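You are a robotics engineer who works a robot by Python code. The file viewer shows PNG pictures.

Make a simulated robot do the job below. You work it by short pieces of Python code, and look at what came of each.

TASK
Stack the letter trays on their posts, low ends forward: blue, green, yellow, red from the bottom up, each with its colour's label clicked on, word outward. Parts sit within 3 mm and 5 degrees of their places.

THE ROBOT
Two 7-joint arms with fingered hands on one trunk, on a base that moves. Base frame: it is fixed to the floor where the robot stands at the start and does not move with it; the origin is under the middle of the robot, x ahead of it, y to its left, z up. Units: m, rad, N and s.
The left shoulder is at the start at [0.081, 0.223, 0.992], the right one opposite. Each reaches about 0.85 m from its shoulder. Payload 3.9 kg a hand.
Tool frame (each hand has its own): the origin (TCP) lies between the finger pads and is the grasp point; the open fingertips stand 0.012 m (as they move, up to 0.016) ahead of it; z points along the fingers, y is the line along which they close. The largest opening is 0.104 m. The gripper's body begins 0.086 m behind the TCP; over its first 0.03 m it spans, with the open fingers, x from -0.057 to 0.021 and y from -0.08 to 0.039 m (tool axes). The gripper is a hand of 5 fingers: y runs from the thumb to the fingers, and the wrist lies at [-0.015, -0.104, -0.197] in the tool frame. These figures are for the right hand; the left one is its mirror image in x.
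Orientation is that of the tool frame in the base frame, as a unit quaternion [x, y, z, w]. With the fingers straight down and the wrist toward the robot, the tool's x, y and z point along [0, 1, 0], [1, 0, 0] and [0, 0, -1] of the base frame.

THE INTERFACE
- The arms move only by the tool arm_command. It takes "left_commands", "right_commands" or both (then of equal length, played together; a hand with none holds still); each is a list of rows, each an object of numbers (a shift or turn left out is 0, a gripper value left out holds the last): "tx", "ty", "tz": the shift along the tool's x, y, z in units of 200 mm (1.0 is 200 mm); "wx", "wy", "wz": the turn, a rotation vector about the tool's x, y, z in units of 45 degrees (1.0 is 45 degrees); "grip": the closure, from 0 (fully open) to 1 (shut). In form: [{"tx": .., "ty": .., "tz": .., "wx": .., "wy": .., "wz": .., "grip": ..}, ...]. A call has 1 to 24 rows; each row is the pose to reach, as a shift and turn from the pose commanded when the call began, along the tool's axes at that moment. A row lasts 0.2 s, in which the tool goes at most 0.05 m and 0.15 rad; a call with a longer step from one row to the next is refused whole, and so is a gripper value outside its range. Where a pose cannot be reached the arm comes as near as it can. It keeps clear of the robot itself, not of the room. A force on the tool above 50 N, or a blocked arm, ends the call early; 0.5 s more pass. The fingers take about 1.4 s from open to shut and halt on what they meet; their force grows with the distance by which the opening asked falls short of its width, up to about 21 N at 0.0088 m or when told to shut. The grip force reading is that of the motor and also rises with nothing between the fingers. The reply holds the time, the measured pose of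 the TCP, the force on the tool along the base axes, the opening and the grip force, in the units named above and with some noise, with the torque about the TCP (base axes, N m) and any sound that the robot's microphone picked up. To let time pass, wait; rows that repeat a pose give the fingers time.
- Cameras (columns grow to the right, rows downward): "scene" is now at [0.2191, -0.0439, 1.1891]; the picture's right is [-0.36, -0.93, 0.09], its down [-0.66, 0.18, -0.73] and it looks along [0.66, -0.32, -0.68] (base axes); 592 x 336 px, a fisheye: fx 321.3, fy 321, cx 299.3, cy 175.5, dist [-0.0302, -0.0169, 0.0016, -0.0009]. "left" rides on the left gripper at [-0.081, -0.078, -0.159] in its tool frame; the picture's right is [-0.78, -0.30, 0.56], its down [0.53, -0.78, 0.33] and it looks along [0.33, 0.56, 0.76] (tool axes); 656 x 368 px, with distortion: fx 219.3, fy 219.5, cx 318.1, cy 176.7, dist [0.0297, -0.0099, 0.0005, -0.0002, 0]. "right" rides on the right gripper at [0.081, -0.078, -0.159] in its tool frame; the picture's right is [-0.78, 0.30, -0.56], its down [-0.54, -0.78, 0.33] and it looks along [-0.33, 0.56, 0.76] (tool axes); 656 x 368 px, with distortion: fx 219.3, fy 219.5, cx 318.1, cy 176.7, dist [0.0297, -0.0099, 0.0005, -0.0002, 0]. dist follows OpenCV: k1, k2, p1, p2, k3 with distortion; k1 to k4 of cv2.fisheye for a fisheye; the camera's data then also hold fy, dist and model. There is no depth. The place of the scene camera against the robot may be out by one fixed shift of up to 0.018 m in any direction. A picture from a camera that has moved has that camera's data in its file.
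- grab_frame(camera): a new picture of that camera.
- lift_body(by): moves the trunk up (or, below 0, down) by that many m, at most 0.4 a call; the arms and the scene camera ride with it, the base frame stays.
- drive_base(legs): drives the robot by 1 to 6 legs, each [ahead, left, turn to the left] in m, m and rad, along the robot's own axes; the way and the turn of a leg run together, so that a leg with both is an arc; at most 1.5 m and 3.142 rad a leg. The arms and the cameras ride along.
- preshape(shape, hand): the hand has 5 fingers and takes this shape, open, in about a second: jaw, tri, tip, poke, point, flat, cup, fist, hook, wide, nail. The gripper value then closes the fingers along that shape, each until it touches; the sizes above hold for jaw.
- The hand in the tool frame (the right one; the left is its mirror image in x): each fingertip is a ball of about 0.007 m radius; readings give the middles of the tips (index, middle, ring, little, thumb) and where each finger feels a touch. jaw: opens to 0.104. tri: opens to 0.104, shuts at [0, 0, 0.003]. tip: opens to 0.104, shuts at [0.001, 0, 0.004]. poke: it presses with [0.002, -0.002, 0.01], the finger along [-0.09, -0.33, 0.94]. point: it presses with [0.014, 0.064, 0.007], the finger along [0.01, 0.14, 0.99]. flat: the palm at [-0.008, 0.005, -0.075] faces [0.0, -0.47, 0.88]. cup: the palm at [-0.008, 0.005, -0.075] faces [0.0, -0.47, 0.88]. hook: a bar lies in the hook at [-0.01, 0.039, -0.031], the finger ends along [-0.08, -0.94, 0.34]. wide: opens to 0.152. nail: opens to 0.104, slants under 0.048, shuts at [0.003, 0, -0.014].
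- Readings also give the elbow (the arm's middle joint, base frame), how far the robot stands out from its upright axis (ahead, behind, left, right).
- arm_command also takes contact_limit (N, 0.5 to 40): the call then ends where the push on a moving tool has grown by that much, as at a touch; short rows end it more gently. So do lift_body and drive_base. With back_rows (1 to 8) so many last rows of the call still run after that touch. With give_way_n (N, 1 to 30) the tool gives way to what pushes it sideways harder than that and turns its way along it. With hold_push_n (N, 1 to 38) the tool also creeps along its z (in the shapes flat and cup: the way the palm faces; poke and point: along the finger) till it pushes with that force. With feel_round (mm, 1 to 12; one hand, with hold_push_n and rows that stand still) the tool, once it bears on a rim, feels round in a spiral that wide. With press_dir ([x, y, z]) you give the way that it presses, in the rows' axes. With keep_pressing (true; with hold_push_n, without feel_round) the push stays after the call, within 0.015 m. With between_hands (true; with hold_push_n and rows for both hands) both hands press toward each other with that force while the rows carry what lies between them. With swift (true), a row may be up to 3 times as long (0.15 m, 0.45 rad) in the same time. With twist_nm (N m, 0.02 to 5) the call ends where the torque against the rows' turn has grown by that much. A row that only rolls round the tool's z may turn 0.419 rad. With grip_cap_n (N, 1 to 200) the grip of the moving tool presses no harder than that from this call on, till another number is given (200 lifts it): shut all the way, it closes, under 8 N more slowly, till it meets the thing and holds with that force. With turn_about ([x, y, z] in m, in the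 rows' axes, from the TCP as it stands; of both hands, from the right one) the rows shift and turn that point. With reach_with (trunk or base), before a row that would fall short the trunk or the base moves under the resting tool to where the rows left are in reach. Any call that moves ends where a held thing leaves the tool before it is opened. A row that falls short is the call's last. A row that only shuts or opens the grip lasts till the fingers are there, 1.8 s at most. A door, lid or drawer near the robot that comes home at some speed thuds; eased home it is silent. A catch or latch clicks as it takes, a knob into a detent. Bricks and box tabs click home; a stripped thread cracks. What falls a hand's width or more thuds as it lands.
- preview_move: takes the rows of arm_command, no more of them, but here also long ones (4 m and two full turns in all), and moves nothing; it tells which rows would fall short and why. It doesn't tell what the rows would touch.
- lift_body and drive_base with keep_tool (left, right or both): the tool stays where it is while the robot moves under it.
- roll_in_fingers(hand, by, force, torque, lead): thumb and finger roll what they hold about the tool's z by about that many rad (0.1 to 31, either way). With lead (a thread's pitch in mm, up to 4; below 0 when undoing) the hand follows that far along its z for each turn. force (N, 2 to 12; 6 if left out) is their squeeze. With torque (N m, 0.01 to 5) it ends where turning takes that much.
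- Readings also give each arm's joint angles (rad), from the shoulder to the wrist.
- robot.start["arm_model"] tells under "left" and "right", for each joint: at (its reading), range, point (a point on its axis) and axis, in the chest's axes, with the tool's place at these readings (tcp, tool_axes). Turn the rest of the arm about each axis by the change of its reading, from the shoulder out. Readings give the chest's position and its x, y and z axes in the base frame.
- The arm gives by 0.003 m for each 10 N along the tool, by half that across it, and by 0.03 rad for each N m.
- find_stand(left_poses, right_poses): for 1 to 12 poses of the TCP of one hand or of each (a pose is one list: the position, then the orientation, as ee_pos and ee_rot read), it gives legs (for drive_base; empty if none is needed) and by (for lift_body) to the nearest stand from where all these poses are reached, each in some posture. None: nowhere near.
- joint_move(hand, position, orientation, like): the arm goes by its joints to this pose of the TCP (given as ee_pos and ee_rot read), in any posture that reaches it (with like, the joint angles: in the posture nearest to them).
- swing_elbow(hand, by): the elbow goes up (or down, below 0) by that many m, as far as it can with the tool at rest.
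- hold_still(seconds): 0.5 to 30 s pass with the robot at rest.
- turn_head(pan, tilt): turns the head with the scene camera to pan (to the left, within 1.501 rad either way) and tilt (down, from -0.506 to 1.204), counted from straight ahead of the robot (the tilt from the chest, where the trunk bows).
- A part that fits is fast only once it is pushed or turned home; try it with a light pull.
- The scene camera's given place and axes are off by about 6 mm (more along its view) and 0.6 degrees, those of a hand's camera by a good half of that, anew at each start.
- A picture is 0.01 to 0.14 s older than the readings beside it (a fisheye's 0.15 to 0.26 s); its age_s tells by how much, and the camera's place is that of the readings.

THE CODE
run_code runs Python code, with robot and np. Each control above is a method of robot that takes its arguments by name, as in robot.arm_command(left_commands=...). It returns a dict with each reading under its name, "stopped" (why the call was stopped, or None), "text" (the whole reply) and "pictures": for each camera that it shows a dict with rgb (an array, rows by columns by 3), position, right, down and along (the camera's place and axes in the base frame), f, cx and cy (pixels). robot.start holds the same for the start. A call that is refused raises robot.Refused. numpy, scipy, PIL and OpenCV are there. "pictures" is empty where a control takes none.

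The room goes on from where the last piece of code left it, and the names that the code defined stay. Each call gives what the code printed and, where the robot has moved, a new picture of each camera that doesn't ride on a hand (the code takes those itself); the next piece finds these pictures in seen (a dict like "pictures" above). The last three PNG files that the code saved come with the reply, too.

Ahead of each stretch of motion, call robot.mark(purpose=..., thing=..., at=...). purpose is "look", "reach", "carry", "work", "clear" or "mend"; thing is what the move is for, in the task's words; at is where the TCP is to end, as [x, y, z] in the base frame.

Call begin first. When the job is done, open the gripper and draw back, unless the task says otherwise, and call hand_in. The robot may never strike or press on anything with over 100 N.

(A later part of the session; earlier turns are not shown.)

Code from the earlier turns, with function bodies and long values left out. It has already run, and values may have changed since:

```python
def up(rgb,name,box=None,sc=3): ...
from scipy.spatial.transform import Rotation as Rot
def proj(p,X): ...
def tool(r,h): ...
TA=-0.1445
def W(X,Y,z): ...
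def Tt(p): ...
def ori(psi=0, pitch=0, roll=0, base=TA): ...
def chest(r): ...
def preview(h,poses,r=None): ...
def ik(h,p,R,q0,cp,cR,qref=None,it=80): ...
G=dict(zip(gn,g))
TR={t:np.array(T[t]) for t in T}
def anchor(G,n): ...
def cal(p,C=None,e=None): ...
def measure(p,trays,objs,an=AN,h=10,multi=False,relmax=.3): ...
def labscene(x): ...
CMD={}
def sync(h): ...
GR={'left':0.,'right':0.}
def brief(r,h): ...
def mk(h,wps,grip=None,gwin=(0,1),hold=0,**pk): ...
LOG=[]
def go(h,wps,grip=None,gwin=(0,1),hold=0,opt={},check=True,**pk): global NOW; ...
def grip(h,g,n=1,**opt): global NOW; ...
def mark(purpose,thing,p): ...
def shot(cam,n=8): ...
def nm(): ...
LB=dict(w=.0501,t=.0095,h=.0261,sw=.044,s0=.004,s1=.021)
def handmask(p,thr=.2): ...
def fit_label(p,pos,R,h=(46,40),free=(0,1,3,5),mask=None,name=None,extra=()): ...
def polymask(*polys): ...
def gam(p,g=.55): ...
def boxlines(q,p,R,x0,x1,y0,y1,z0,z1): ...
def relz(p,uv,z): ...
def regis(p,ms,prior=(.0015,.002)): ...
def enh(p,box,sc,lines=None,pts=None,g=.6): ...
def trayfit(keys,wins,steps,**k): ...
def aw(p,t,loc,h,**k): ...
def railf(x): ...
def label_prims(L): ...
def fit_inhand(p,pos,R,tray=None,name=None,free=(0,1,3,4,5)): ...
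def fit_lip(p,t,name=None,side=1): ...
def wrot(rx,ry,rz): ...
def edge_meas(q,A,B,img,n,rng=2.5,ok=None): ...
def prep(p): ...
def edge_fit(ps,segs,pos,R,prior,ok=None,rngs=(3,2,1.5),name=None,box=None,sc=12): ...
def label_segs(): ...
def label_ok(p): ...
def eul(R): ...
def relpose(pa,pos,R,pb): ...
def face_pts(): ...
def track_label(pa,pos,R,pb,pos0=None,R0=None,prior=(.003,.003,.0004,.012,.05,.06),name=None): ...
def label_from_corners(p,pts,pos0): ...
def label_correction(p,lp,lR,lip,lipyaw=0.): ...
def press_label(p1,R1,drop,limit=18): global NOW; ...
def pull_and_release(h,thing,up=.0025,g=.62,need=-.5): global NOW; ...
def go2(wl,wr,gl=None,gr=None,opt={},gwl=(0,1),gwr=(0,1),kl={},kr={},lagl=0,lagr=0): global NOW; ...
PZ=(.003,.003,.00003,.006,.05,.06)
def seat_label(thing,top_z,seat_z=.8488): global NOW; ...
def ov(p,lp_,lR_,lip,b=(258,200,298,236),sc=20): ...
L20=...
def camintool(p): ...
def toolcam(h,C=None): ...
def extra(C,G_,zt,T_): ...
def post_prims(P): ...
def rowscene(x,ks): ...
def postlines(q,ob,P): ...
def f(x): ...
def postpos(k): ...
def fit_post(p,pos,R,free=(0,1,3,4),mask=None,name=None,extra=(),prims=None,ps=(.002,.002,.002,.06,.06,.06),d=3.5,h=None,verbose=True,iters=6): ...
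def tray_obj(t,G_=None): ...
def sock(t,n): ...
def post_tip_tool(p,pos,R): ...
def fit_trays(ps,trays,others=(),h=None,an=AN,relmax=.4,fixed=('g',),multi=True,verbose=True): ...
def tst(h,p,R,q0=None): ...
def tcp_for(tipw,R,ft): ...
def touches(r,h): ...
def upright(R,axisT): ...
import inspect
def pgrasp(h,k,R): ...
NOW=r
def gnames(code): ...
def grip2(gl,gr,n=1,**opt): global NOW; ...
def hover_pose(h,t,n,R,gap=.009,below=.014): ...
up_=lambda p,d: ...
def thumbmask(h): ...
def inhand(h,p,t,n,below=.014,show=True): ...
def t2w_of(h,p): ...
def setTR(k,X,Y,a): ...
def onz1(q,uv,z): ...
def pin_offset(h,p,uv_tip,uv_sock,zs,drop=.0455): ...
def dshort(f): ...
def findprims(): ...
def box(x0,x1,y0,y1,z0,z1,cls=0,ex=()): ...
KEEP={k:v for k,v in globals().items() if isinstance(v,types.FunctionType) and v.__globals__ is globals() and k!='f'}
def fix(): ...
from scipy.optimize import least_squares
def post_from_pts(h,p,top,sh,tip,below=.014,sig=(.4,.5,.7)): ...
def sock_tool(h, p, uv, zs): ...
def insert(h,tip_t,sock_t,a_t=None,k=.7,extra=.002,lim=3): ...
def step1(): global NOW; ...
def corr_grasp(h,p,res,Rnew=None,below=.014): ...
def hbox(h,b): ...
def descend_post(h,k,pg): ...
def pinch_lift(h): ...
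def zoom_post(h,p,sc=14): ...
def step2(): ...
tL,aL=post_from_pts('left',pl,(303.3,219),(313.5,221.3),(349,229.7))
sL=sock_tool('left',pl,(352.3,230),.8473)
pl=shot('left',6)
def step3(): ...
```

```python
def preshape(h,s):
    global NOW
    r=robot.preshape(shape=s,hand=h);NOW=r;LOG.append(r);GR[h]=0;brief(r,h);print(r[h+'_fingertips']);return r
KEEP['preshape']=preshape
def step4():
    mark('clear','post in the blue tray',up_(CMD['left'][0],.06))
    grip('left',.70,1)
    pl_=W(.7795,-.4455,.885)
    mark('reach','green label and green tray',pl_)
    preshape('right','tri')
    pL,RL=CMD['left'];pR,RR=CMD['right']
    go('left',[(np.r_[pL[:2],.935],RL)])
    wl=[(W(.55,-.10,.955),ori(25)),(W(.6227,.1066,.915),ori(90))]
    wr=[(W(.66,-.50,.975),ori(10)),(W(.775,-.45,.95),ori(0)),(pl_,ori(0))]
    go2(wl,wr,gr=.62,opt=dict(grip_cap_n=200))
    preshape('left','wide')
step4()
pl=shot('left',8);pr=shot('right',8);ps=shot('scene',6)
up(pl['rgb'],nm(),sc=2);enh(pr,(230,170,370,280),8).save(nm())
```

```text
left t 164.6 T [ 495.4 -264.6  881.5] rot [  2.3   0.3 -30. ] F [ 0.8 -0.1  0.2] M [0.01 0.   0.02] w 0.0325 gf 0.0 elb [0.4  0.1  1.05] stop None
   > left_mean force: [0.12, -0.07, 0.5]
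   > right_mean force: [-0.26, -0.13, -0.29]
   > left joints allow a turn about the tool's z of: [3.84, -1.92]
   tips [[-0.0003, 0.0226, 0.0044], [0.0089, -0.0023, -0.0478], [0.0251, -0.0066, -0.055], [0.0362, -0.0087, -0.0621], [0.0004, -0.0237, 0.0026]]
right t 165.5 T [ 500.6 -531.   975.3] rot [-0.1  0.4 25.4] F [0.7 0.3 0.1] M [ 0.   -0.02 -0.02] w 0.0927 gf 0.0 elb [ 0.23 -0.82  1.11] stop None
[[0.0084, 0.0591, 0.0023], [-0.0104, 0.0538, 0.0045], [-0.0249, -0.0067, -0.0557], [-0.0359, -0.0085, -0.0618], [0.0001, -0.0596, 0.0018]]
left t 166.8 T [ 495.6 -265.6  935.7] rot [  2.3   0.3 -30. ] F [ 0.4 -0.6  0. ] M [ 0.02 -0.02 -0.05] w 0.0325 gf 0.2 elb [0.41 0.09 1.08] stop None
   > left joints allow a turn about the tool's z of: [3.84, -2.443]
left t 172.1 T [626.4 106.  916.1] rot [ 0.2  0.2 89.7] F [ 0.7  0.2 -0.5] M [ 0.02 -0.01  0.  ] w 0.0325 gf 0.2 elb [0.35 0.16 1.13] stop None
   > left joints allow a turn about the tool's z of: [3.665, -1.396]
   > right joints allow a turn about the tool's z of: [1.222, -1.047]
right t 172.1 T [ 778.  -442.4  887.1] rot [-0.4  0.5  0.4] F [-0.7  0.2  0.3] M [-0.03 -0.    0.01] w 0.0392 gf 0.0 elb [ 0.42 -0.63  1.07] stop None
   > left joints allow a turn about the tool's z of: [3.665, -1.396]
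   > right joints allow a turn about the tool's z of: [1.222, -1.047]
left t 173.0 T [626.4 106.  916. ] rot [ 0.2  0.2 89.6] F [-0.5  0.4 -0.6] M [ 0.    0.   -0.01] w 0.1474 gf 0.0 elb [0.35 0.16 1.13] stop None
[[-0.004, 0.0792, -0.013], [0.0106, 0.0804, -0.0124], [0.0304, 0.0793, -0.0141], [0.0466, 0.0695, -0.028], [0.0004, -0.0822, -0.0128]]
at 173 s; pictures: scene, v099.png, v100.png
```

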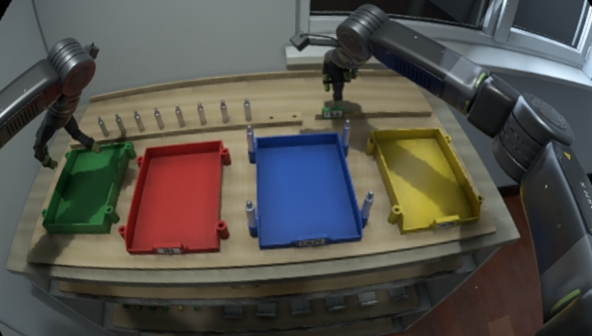

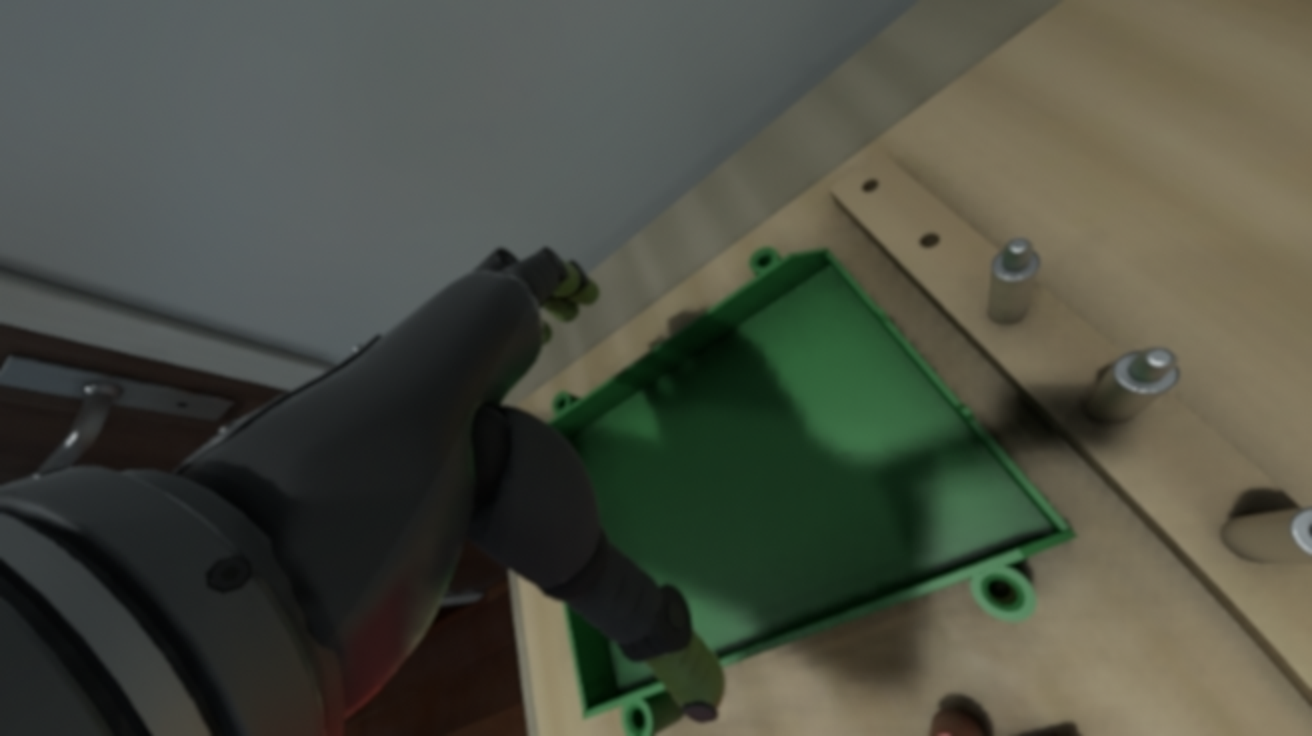

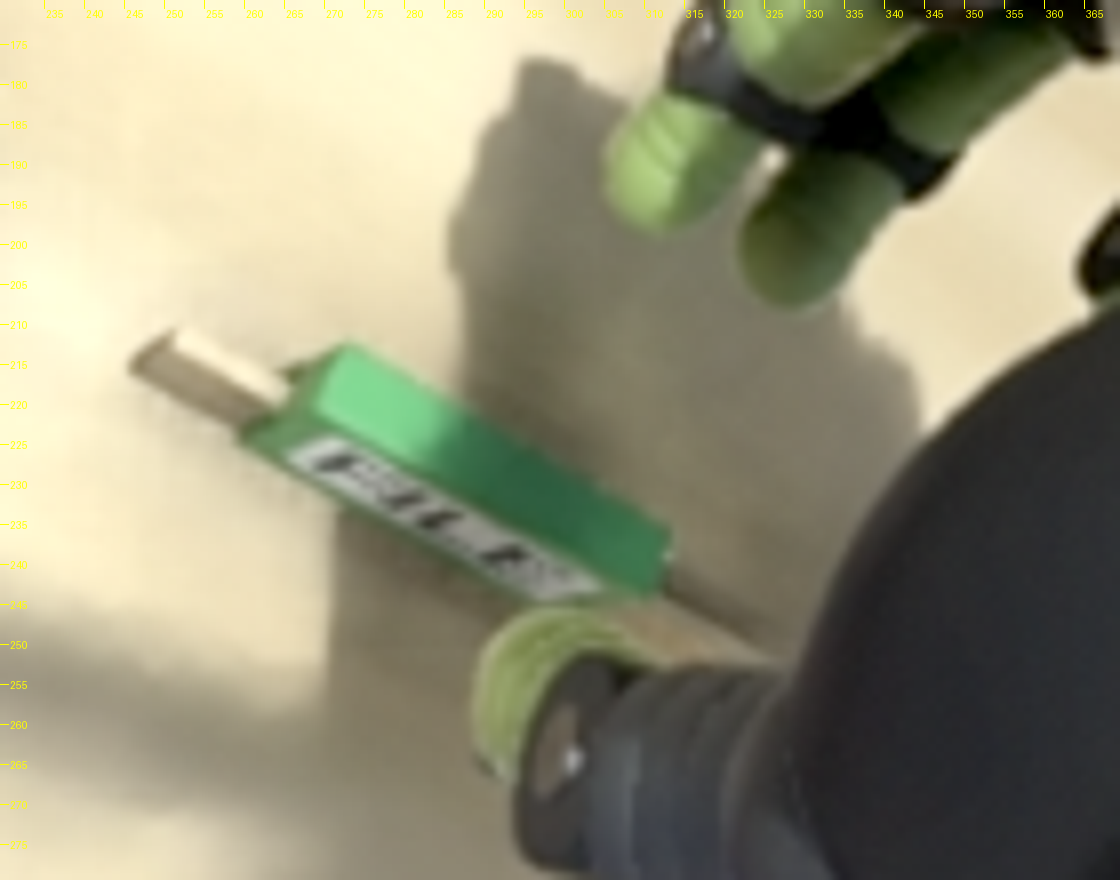

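```python
def step5():
    q=cal(pr)
    cs=dict(bl=(272.8,212.2),fl=(268.2,219.3),br=(313.5,235.3),fr=(310,243.5))
    for z in(.8425,):
        P={k:Tt(onz1(q,v,z))*1000 for k,v in cs.items()};print({k:v.round(1) for k,v in P.items()},np.mean(list(P.values()),0))
    print(dshort(label_from_corners)[:1500])
    out=label_from_corners(pr,cs,W(.78,-.4455,.8425));print(out)
    return out
lab0=step5()
TR['g2']=TR['g'].copy()
fit_trays([pl],['g2'],fixed=())
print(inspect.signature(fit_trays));print(dshort(fit_trays)[:3000])
```

```text
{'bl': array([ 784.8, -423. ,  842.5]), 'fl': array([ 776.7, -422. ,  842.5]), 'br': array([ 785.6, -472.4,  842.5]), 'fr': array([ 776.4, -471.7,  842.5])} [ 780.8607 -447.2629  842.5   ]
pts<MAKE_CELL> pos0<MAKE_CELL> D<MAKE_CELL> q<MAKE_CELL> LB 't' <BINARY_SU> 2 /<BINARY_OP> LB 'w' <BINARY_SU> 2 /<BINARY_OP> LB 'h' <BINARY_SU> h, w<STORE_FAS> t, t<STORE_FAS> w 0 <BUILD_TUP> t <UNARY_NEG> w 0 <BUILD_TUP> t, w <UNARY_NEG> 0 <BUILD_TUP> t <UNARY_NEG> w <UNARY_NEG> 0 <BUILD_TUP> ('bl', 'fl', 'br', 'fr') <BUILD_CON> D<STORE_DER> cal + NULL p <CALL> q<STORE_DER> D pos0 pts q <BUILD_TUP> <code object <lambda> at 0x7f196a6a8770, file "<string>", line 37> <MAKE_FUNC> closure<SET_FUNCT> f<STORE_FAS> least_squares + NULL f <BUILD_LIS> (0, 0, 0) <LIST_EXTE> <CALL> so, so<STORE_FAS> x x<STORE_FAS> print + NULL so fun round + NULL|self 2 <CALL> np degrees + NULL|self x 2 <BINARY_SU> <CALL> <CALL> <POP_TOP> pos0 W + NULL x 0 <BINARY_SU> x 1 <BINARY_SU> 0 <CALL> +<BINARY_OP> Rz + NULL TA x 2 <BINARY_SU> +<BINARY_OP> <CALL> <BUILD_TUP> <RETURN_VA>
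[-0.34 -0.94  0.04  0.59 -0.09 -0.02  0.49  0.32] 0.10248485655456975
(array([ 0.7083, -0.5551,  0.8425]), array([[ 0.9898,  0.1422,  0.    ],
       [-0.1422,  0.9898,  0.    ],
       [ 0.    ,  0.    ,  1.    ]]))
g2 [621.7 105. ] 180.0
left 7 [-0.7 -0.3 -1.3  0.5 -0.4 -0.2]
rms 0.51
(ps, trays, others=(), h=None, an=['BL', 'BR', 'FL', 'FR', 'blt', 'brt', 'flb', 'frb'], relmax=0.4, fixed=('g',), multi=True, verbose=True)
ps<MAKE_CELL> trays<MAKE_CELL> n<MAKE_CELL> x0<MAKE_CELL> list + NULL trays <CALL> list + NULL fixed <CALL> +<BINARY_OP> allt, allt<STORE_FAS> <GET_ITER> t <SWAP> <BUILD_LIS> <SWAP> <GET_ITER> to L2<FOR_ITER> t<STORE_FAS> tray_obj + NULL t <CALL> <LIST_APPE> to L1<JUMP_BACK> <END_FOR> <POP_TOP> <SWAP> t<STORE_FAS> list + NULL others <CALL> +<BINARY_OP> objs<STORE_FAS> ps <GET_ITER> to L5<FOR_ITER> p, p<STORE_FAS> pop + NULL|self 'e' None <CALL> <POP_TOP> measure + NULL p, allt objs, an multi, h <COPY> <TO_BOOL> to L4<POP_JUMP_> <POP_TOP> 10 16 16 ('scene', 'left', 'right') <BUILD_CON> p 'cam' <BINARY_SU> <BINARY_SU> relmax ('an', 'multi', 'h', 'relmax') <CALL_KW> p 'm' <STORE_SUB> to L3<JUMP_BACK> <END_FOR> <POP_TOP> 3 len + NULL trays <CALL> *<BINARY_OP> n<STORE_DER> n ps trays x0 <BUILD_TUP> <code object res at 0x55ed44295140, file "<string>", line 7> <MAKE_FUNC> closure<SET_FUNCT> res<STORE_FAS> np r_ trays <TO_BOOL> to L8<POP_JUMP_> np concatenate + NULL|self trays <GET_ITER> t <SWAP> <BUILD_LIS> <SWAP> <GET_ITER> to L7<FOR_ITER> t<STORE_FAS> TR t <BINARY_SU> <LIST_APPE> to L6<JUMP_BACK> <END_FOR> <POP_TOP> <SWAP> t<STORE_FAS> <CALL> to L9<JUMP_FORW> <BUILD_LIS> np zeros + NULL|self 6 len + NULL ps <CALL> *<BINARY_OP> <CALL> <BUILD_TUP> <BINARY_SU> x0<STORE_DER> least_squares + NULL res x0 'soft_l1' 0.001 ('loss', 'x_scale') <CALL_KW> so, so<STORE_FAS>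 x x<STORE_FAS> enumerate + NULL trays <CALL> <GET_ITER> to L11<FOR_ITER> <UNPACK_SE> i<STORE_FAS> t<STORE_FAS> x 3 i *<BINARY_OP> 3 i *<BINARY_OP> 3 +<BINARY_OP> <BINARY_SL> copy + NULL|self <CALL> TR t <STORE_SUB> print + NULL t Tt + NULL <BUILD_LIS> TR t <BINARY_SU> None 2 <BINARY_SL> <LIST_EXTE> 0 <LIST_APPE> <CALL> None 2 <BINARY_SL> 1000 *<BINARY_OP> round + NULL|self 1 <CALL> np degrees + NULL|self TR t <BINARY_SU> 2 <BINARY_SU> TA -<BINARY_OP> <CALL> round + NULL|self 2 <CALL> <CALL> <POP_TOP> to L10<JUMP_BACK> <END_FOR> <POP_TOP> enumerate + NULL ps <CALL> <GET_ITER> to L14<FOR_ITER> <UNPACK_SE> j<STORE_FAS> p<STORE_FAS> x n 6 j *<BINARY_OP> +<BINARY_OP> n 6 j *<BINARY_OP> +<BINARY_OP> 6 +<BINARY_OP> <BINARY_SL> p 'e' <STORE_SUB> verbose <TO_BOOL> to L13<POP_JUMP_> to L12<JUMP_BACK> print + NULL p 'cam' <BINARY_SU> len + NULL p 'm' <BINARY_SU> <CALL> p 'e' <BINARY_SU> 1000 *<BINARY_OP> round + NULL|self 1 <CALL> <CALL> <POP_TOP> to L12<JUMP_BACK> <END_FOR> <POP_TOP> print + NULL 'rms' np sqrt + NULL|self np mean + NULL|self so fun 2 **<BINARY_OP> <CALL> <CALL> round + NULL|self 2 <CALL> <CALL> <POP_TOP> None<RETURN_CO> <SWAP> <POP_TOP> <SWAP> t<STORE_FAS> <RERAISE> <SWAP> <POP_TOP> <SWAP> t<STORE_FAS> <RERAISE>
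at 173 s; pictures: none, as the robot has not moved
```

```python
def tray_in_tool(h,p,t):
    ob=tray_obj(t);return post_tip_tool(p,ob['p'],ob['R'])
KEEP['tray_in_tool']=tray_in_tool
def step6():
    lt,lRt=post_tip_tool(pr,*lab0);print('label in tool',lt*1000)
    pc,Rc=CMD['right'];Rm=tool(NOW,'right')[1]
    pg=pc+Rm@(lt-np.array([0,-.0005,0]));pg[2]=.841+(pc[2]-(.5*pc[2]+.5*tool(NOW,'right')[0][2]))
    tt,tRt=tray_in_tool('left',pl,'g2');print('tray in tool',tt*1000,Rot.from_matrix(tool(NOW,'left')[1]@tRt).as_euler('xyz',degrees=True)-[0,0,np.degrees(TA)])
    pcl,Rcl=CMD['left'];Rml=tool(NOW,'left')[1]
    pt_=pcl+Rml@(tt-np.array([0,-.001,0]));pt_[2]=.865
    print(Tt(pg)*1000,Tt(pt_)*1000)
    mark('reach','green label and green tray',pg)
    r=go2([(pt_,ori(90.3))],[(up_(pg,.025),Rc),(pg,Rc)],gl=.17,gwl=(0,.7))
    print(r['left_fingertips'],r['right_fingertips'])
step6()
pl=shot('left',8);pr=shot('right',8)
up(pl['rgb'],nm(),sc=2);enh(pr,(250,180,360,270),10).save(nm())
```

```text
label in tool [-3.1481  4.0531 44.5804]
tray in tool [  2.763    1.0858 101.4417] [  0.0598   0.0345 180.0561]
[ 783.7176 -448.8952  839.7   ] [619.5483 108.6792 865.    ]
left t 174.1 T [622.8 110.1 866.2] rot [ 0.2  0.2 89.9] F [ 0.1  0.4 -0.8] M [ 0.03  0.   -0.04] w 0.1304 gf 11.7 elb [0.35 0.17 1.11] stop None
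   > left joints allow a turn about the tool's z of: [3.665, -1.396]
   > right joints allow a turn about the tool's z of: [1.047, -1.047]
right t 174.1 T [ 782.5 -447.3  842.3] rot [-0.4  0.4  0.4] F [-0.3  0.1  0.2] M [ 0.02 -0.01  0.01] w 0.0393 gf 0.1 elb [ 0.42 -0.63  1.05] stop None
   > left joints allow a turn about the tool's z of: [3.665, -1.396]
   > right joints allow a turn about the tool's z of: [1.047, -1.047]
[[-0.0058, 0.0726, -0.0056], [0.0114, 0.0721, -0.004], [0.0271, 0.0708, -0.006], [0.0433, 0.0675, -0.0272], [0.0001, -0.0719, -0.0057]] [[0.0093, 0.0268, 0.0042], [-0.0089, 0.0271, 0.0035], [-0.0249, -0.0067, -0.0557], [-0.0368, -0.0081, -0.062], [-0.0002, -0.0283, 0.0029]]
at 174 s; pictures: scene, v101.png, v102.png
```

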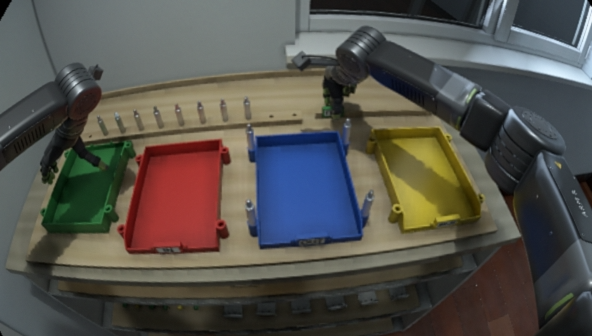

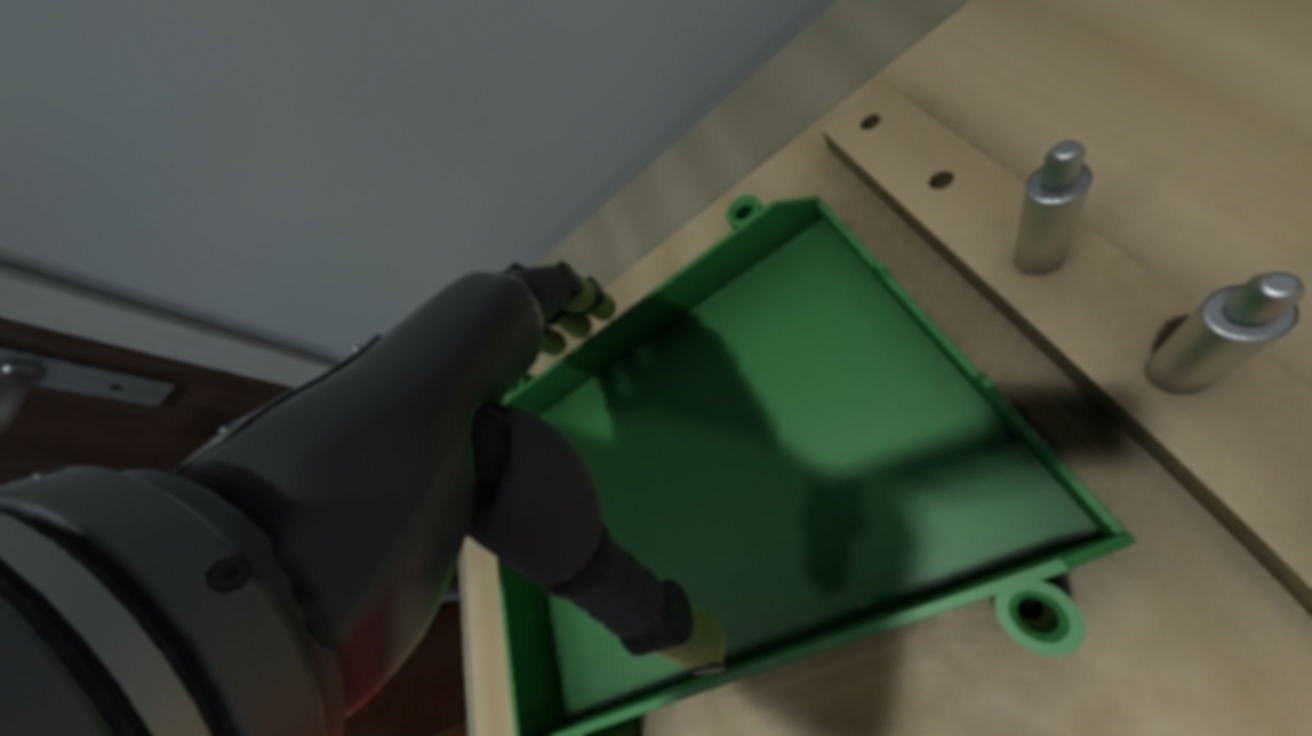

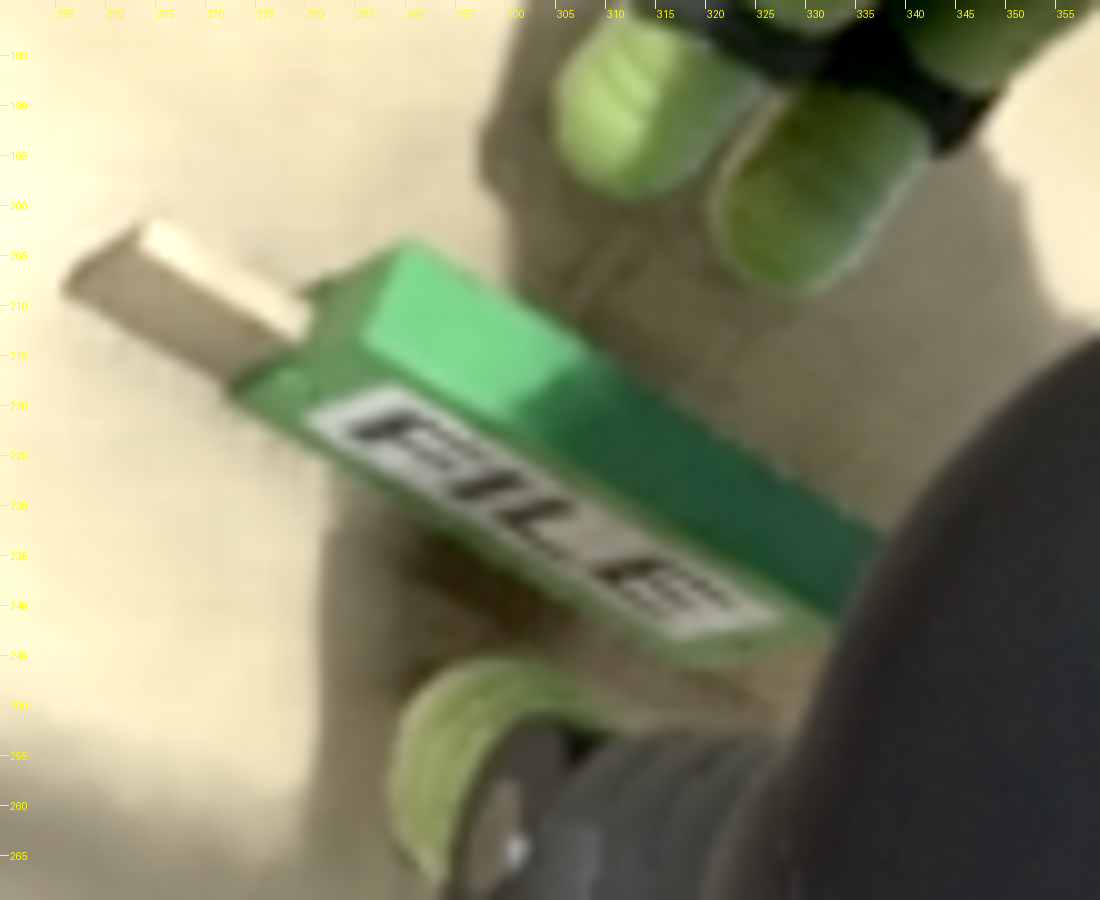

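```python
def label_fit_pts(p,obs,pos0,R0,sp=(.005,.005,.001),sr=(.01,.01,.01)):
    t,w,h_=LB['t']/2,LB['w']/2,LB['h']
    D=dict(bl=(t,w,0),fl=(-t,w,0),br=(t,-w,0),fr=(-t,-w,0),flb=(-t,w,-h_),frb=(-t,-w,-h_),blb=(t,w,-h_))
    q=cal(p)
    def rs(x):
        R=R0@Rot.from_rotvec(x[3:]).as_matrix();e=[]
        for k,uv in obs.items(): e+=list((np.array(proj(q,pos0+x[:3]+R@np.array(D[k]))).reshape(2)-uv)/.4)
        return e+list(x[:3]/np.array(sp))+list(x[3:]/np.array(sr))
    s=least_squares(rs,np.zeros(6));print('res',np.round(s.fun,1))
    return pos0+s.x[:3],R0@Rot.from_rotvec(s.x[3:]).as_matrix()
KEEP['label_fit_pts']=label_fit_pts
LREF=(pr,)+label_fit_pts(pr,dict(bl=(290.3,203.2),fl=(285.5,213.2),flb=(271.8,219),frb=(317.5,246.7)),lab0[0],lab0[1],sp=(.005,.005,.002))
print(Tt(LREF[1])*1000,post_tip_tool(pr,LREF[1],LREF[2])[0]*1000)
TR['g3']=TR['g2'].copy();fit_trays([pl],['g3'],fixed=())
print(tray_in_tool('left',pl,'g3')[0]*1000, pl['now']['left_fingertips'])
```

```text
res [-0.  -0.5  0.1  0.4 -0.3  0.8  0.2 -0.8 -0.1  0.2  0.   0.3 -0.  -1.2]
[ 780.086  -446.4048  842.5883] [-0.0759 -2.0456 -1.5461]
g3 [622.1 105.6] 179.83
left 3 [-0.5 -0.3 -0.8  0.4 -0.5 -0.1]
rms 0.74
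[-0.8982 -2.5371 51.5852] [[-0.0058, 0.0726, -0.0056], [0.0114, 0.0721, -0.004], [0.0271, 0.0708, -0.006], [0.0433, 0.0675, -0.0272], [0.0001, -0.0719, -0.0057]]
at 174 s; pictures: none, as the robot has not moved
```

```python
def step7():
    pc,Rc=CMD['right']
    mark('reach','green label',pc)
    go('right',[(pc+Rc@np.array([0,-.0012,0]),Rc)],grip=.8)
    r=grip('right',1.,1,grip_cap_n=200)
    pcl,Rcl=CMD['left'];p1=pcl+Rcl@np.array([-.0005,-.002,0])
    mark('reach','green tray',np.r_[p1[:2],.826])
    r=go('left',[(np.r_[p1[:2],.852],Rcl),(np.r_[p1[:2],.826],Rcl)],grip=.24,gwin=(0,.35),step=.008,opt=dict(contact_limit=4))
    print(r['left_fingertips'])
    if r['stopped'] is None:
        r=grip('left',0.,3);print(r['left_fingertips'],r.get('left_touch'))
step7()
pl=shot('left',8);pr=shot('right',8)
up(pl['rgb'],nm(),sc=2);enh(pr,(250,180,360,270),7).save(nm())
```

```text
right t 175.9 T [ 780.5 -448.6  841.1] rot [-0.4  0.5  0.4] F [0.  1.1 0.1] M [-0.03  0.01  0.  ] w 0.0201 gf 0.0 elb [ 0.42 -0.63  1.05] stop None
   > right joints allow a turn about the tool's z of: [1.047, -1.047]
right t 177.4 T [ 780.5 -448.7  841.1] rot [-0.4  0.5  0.4] F [0.7 0.5 0.8] M [-0.   -0.06  0.01] w 0.0043 gf 20.5 elb [ 0.42 -0.63  1.05] stop None
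   > left_mean force: [-0.11, -0.2, -0.04]
   > right_mean force: [0.46, -0.14, 0.0]
   > right_touch: [[0.0087, 0.0049, 0.0044], [-0.0067, 0.0051, 0.004], -, -, [-0.0008, -0.0049, 0.0021]]
   > right joints allow a turn about the tool's z of: [1.047, -1.047]
   tips [[0.0089, 0.009, 0.0042], [-0.0076, 0.0086, 0.0045], [-0.0249, -0.0071, -0.0603], [-0.0357, -0.0069, -0.0662], [0.0008, -0.0093, 0.0017]]
left t 179.7 T [622.4 105.6 828.1] rot [ 0.2  0.2 89.9] F [-0.5  0.1  0.5] M [-0.02  0.04  0.04] w 0.1145 gf 0.1 elb [0.35 0.16 1.09] stop None
   > right_touch: [[0.0087, 0.0044, 0.0036], [-0.0109, 0.004, 0.004], -, -, [0.0005, -0.0051, 0.0028]]
   > left joints allow a turn about the tool's z of: [3.665, -1.396]
[[-0.0065, 0.0638, -0.0017], [0.0108, 0.0655, 0.0004], [0.0269, 0.0648, -0.0027], [0.0447, 0.063, -0.0228], [-0.0002, -0.0651, -0.0011]]
left t 181.4 T [622.1 106.1 826.8] rot [ 0.4  0.1 90. ] F [ 0.5 -0.6 -1.5] M [ 0.12  0.03 -0.01] w 0.149 gf 0.2 elb [0.36 0.16 1.09] stop None
   > left_mean force: [-0.24, -0.18, -0.75]
   > left_touch: [[-0.0082, 0.086, -0.0109], [0.0103, 0.0871, -0.0205], [0.0239, 0.0872, -0.0183], -, [-0.0013, -0.0775, -0.0055]]
   > right_mean force: [0.78, -0.28, -0.11]
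   > right_touch: [[0.0081, 0.0038, 0.004], [-0.0106, 0.0042, 0.0043], -, -, [-0.001, -0.0046, 0.0036]]
   > left joints allow a turn about the tool's z of: [3.665, -1.396]
   tips [[-0.0062, 0.0807, -0.0121], [0.0112, 0.0774, -0.0118], [0.027, 0.0797, -0.0147], [0.0448, 0.0765, -0.0354], [0.0029, -0.0688, -0.0064]]
[[-0.0062, 0.0807, -0.0121], [0.0112, 0.0774, -0.0118], [0.027, 0.0797, -0.0147], [0.0448, 0.0765, -0.0354], [0.0029, -0.0688, -0.0064]] [[-0.0082, 0.086, -0.0109], [0.0103, 0.0871, -0.0205], [0.0239, 0.0872, -0.0183], None, [-0.0013, -0.0775, -0.0055]]
at 181 s; pictures: scene, v103.png, v104.png
```

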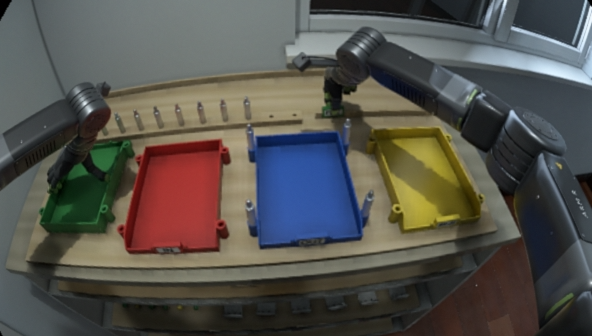

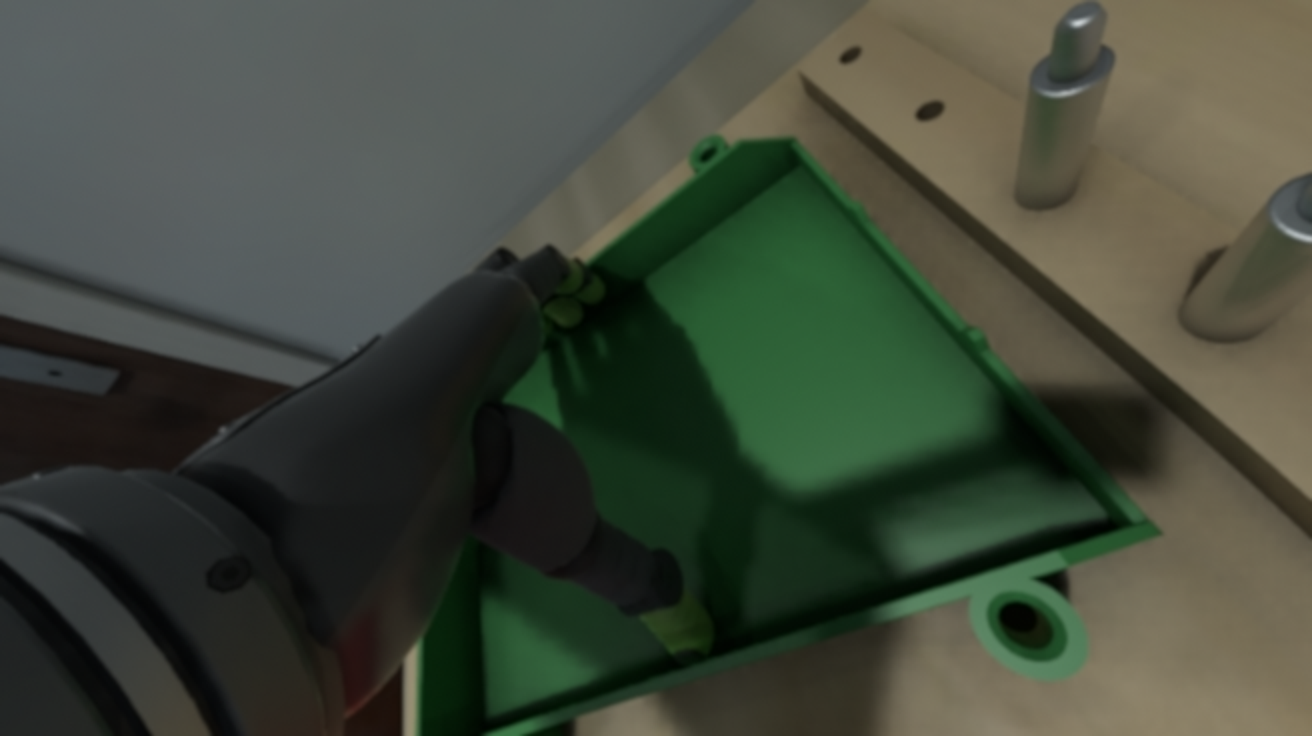

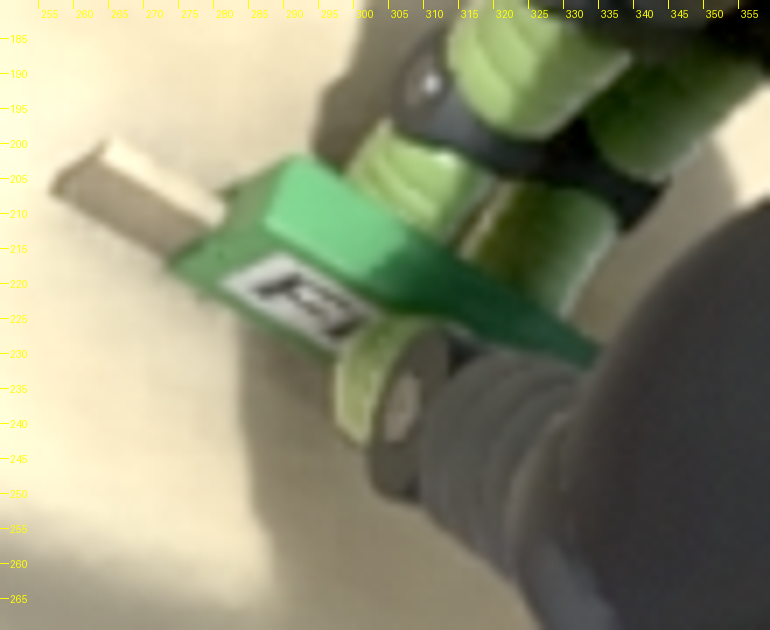

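```python
def step8():
    pcl,Rcl=CMD['left'];pc,Rc=CMD['right']
    mark('carry','green tray and green label',up_(pcl,.02))
    r=go2([(up_(pcl,.016),Rcl)],[(up_(pc,.03),Rc)],kl=dict(step=.004),kr=dict(step=.0075))
    print(r['left_fingertips'])
step8()
pl=shot('left',8);pr=shot('right',8);ps=shot('scene',6)
up(pl['rgb'],nm(),sc=2);enh(ps,(20,110,160,260),6).save(nm())
```

```text
left t 183.2 T [621.2 106.6 842.7] rot [ 0.2  0.4 90. ] F [-0.   0.3 -2. ] M [-0.03 -0.    0.  ] w 0.1489 gf 0.0 elb [0.36 0.16 1.1 ] stop None
   > left_touch: [[-0.0051, 0.0902, -0.0122], [0.0114, 0.0897, -0.0207], [0.0257, 0.0898, -0.0173], -, [-0.0074, -0.0734, -0.0018]]
   > right_touch: [[0.009, 0.004, 0.0038], [-0.0086, 0.0033, 0.0037], -, -, [0.0006, -0.0055, 0.003]]
   > left joints allow a turn about the tool's z of: [3.665, -1.396]
   > right joints allow a turn about the tool's z of: [1.047, -1.047]
right t 183.2 T [ 780.3 -446.8  869.9] rot [-0.4  0.5  0.4] F [ 0.2 -0.3 -0.4] M [ 0.02  0.02 -0.01] w 0.0044 gf 20.8 elb [ 0.42 -0.63  1.06] stop None
   > left_touch: [[-0.0051, 0.0902, -0.0122], [0.0114, 0.0897, -0.0207], [0.0257, 0.0898, -0.0173], -, [-0.0074, -0.0734, -0.0018]]
   > right_touch: [[0.009, 0.004, 0.0038], [-0.0086, 0.0033, 0.0037], -, -, [0.0006, -0.0055, 0.003]]
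   > left joints allow a turn about the tool's z of: [3.665, -1.396]
   > right joints allow a turn about the tool's z of: [1.047, -1.047]
[[-0.0056, 0.0828, -0.0151], [0.0109, 0.0824, -0.012], [0.0273, 0.0832, -0.0169], [0.0462, 0.0771, -0.0358], [-0.0029, -0.0655, -0.0033]]
at 183 s; pictures: scene, v105.png, v106.png
```

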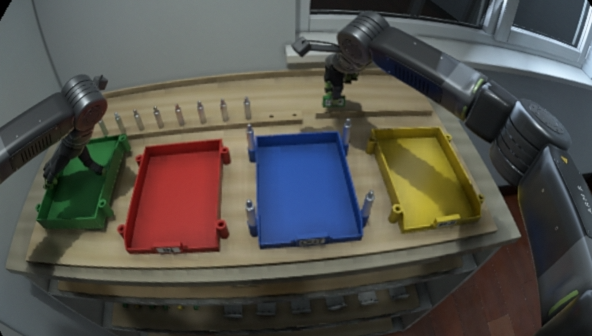

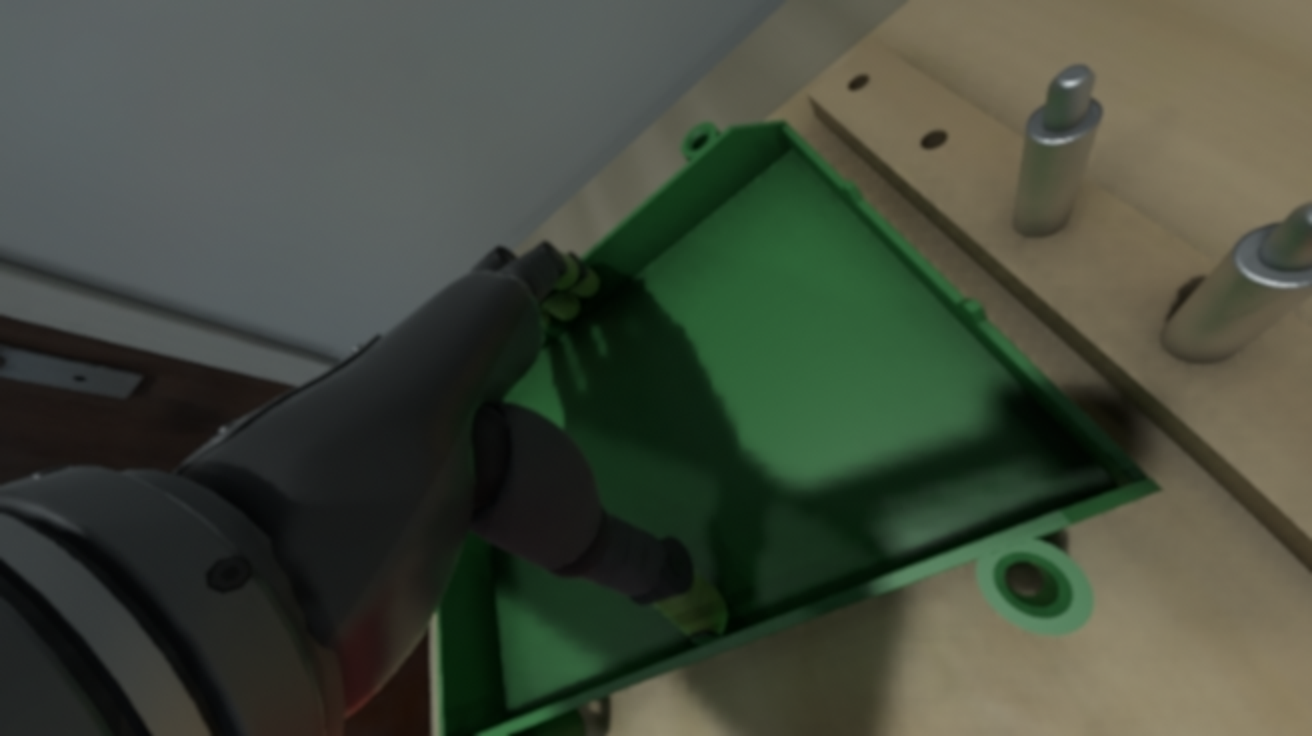

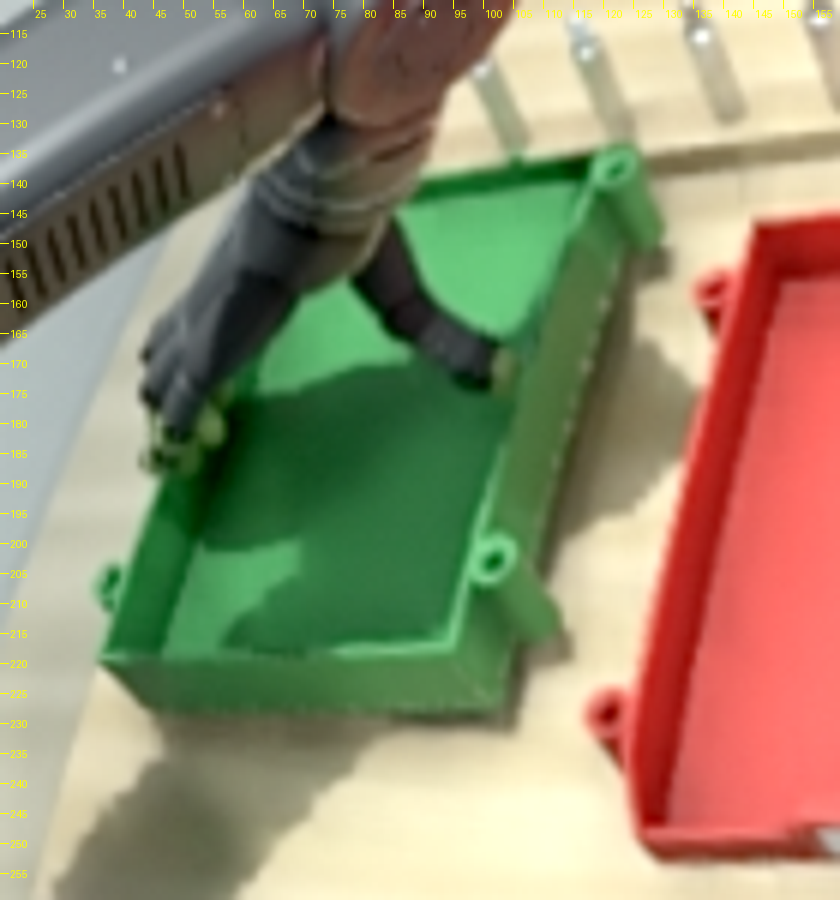

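```python
print(L20['m'][0]);print(dshort(measure)[:2500]);print(dshort(anchor)[:900]);print(G)
```

```text
('g', 'FR', array([384.2037, 294.996 ]), array([[26.2838, -4.2635],
       [-4.2635, 17.3325]]), array([-0.9843, -0.837 ]), np.float64(0.183505333117447))
cal + NULL p <CALL> q<STORE_FAS> <BUILD_LIS> out<STORE_FAS> trays <GET_ITER> <EXTENDED_> to L25<FOR_ITER> t<STORE_FAS> tray_obj + NULL t <CALL> ob<STORE_FAS> an <GET_ITER> <EXTENDED_> to L24<FOR_ITER> n<STORE_FAS> ob 'p' <BINARY_SU> ob 'R' <BINARY_SU> anchor + NULL G n <CALL> @<BINARY_OP> +<BINARY_OP> X<STORE_FAS> X, q 'position' <BINARY_SU> -<BINARY_OP> q 'along' <BINARY_SU> @<BINARY_OP> np linalg norm + NULL|self X, q 'position' <BINARY_SU> -<BINARY_OP> <CALL> /<BINARY_OP> 0.45 bool(<)<COMPARE_O> to L3<POP_JUMP_> to L2<JUMP_BACK> proj + NULL q, X <CALL> 0 <BINARY_SU> uv, q<STORE_FAS> 'rgb' <BINARY_SU> shape None 2 <BINARY_SL> <UNPACK_SE> H, Wd<STORE_FAS> 5 uv 0 <BINARY_SU> <SWAP> <COPY> bool(<)<COMPARE_O> to L4<POP_JUMP_> Wd 5 -<BINARY_OP> bool(<)<COMPARE_O> to L7<POP_JUMP_> to L5<JUMP_FORW> <POP_TOP> to L7<JUMP_FORW> 5 uv 1 <BINARY_SU> <SWAP> <COPY> bool(<)<COMPARE_O> to L6<POP_JUMP_> H 5 -<BINARY_OP> bool(<)<COMPARE_O> to L8<POP_JUMP_> to L7<JUMP_FORW> <POP_TOP> to L2<JUMP_BACK> p 'cam' <BINARY_SU> HM <CONTAINS_> to L9<POP_JUMP_> inpoly + NULL HM p 'cam' <BINARY_SU> <BINARY_SU> uv <CALL> <TO_BOOL> to L9<POP_JUMP_> to L2<JUMP_BACK> visible + NULL q, X objs 0.02 <CALL> <TO_BOOL> to L10<POP_JUMP_> to L2<JUMP_BACK> None best<STORE_FAS> multi <TO_BOOL> to L11<POP_JUMP_> <BUILD_LIS> ((0, 0), (3, 0), (-3, 0), (0, 3), (0, -3)) <LIST_EXTE> to L12<JUMP_FORW> (0, 0) <BUILD_LIS> <GET_ITER> to L19<FOR_ITER> s0<STORE_FAS> patch + NULL q, uv objs, h s0 6 ('h', 'shift', 'iters') <CALL_KW> o<STORE_FAS> o <TO_BOOL> to L15<POP_JUMP_>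 best to L14<POP_JUMP_> o 'rel' <BINARY_SU> best 'rel' <BINARY_SU> bool(<)<COMPARE_O> to L15<POP_JUMP_> o best<STORE_FAS> best <TO_BOOL> to L16<POP_JUMP_> to L13<JUMP_BACK> best 'rel' <BINARY_SU> 0.17 bool(<)<COMPARE_O> to L17<POP_JUMP_> to L13<JUMP_BACK> best 'conv' <BINARY_SU> 0.1 bool(<)<COMPARE_O> to L18<POP_JUMP_> to L13<JUMP_BACK> <POP_TOP> to L20<JUMP_FORW> <END_FOR> <POP_TOP> best <TO_BOOL> to L21<POP_JUMP_> <EXTENDED_> to L2<JUMP_BACK> best 'rel' <BINARY_SU> relmax bool(<)<COMPARE_O> to L22<POP_JUMP_> <EXTENDED_> to L2<JUMP_BACK> best 'conv' <BINARY_SU> 0.15 bool(<)<COMPARE_O> to L23<POP_JUMP_> <EXTENDED_> to L2<JUMP_BACK> out append + NULL|self t, n best 'uv' <BINARY_SU> best 'info' <BINARY_SU> best 'sh' <BINARY_SU> best 'rel' <BINARY_SU> <BUILD_TUP> <CALL> <POP_TOP> <EXTENDED_> to L2<JUMP_BACK> <END_FOR> <POP_TOP> <EXTENDED_> to L1<JUMP_BACK> <END_FOR> <POP_TOP> out <RETURN_VA>
np array + NULL|self tp + NULL gn None -1 <BINARY_SL> <GET_ITER> k <SWAP> <BUILD_LIS> <SWAP> <GET_ITER> to L2<FOR_ITER> k, G<STORE_FAS> k <BINARY_SU> <LIST_APPE> to L1<JUMP_BACK> <END_FOR> <POP_TOP> <SWAP> k<STORE_FAS> 0 <BUILD_LIS> +<BINARY_OP> n <CALL> <CALL> <RETURN_VA> <SWAP> <POP_TOP> <SWAP> k<STORE_FAS> <RERAISE>
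{'sx': np.float64(0.08495966369608335), 'sy': np.float64(0.09191174596517011), 'hs': np.float64(0.03307100514736778), 'wy': np.float64(0.08481376710874844), 'xf': np.float64(-0.11784579150919379), 'xb': np.float64(0.11776932097649544), 'hw': np.float64(0.033793947302278686), 'hf': 0.0159, 't': 0.0029, 'tf': 0.003, 'ro': 0.009, 'ri': 0.0045, 'xs': -0.0985, 'ny': 0.029, 'nw': 0.006, 'nh': 0.002}
at 183 s; pictures: none, as the robot has not moved
```

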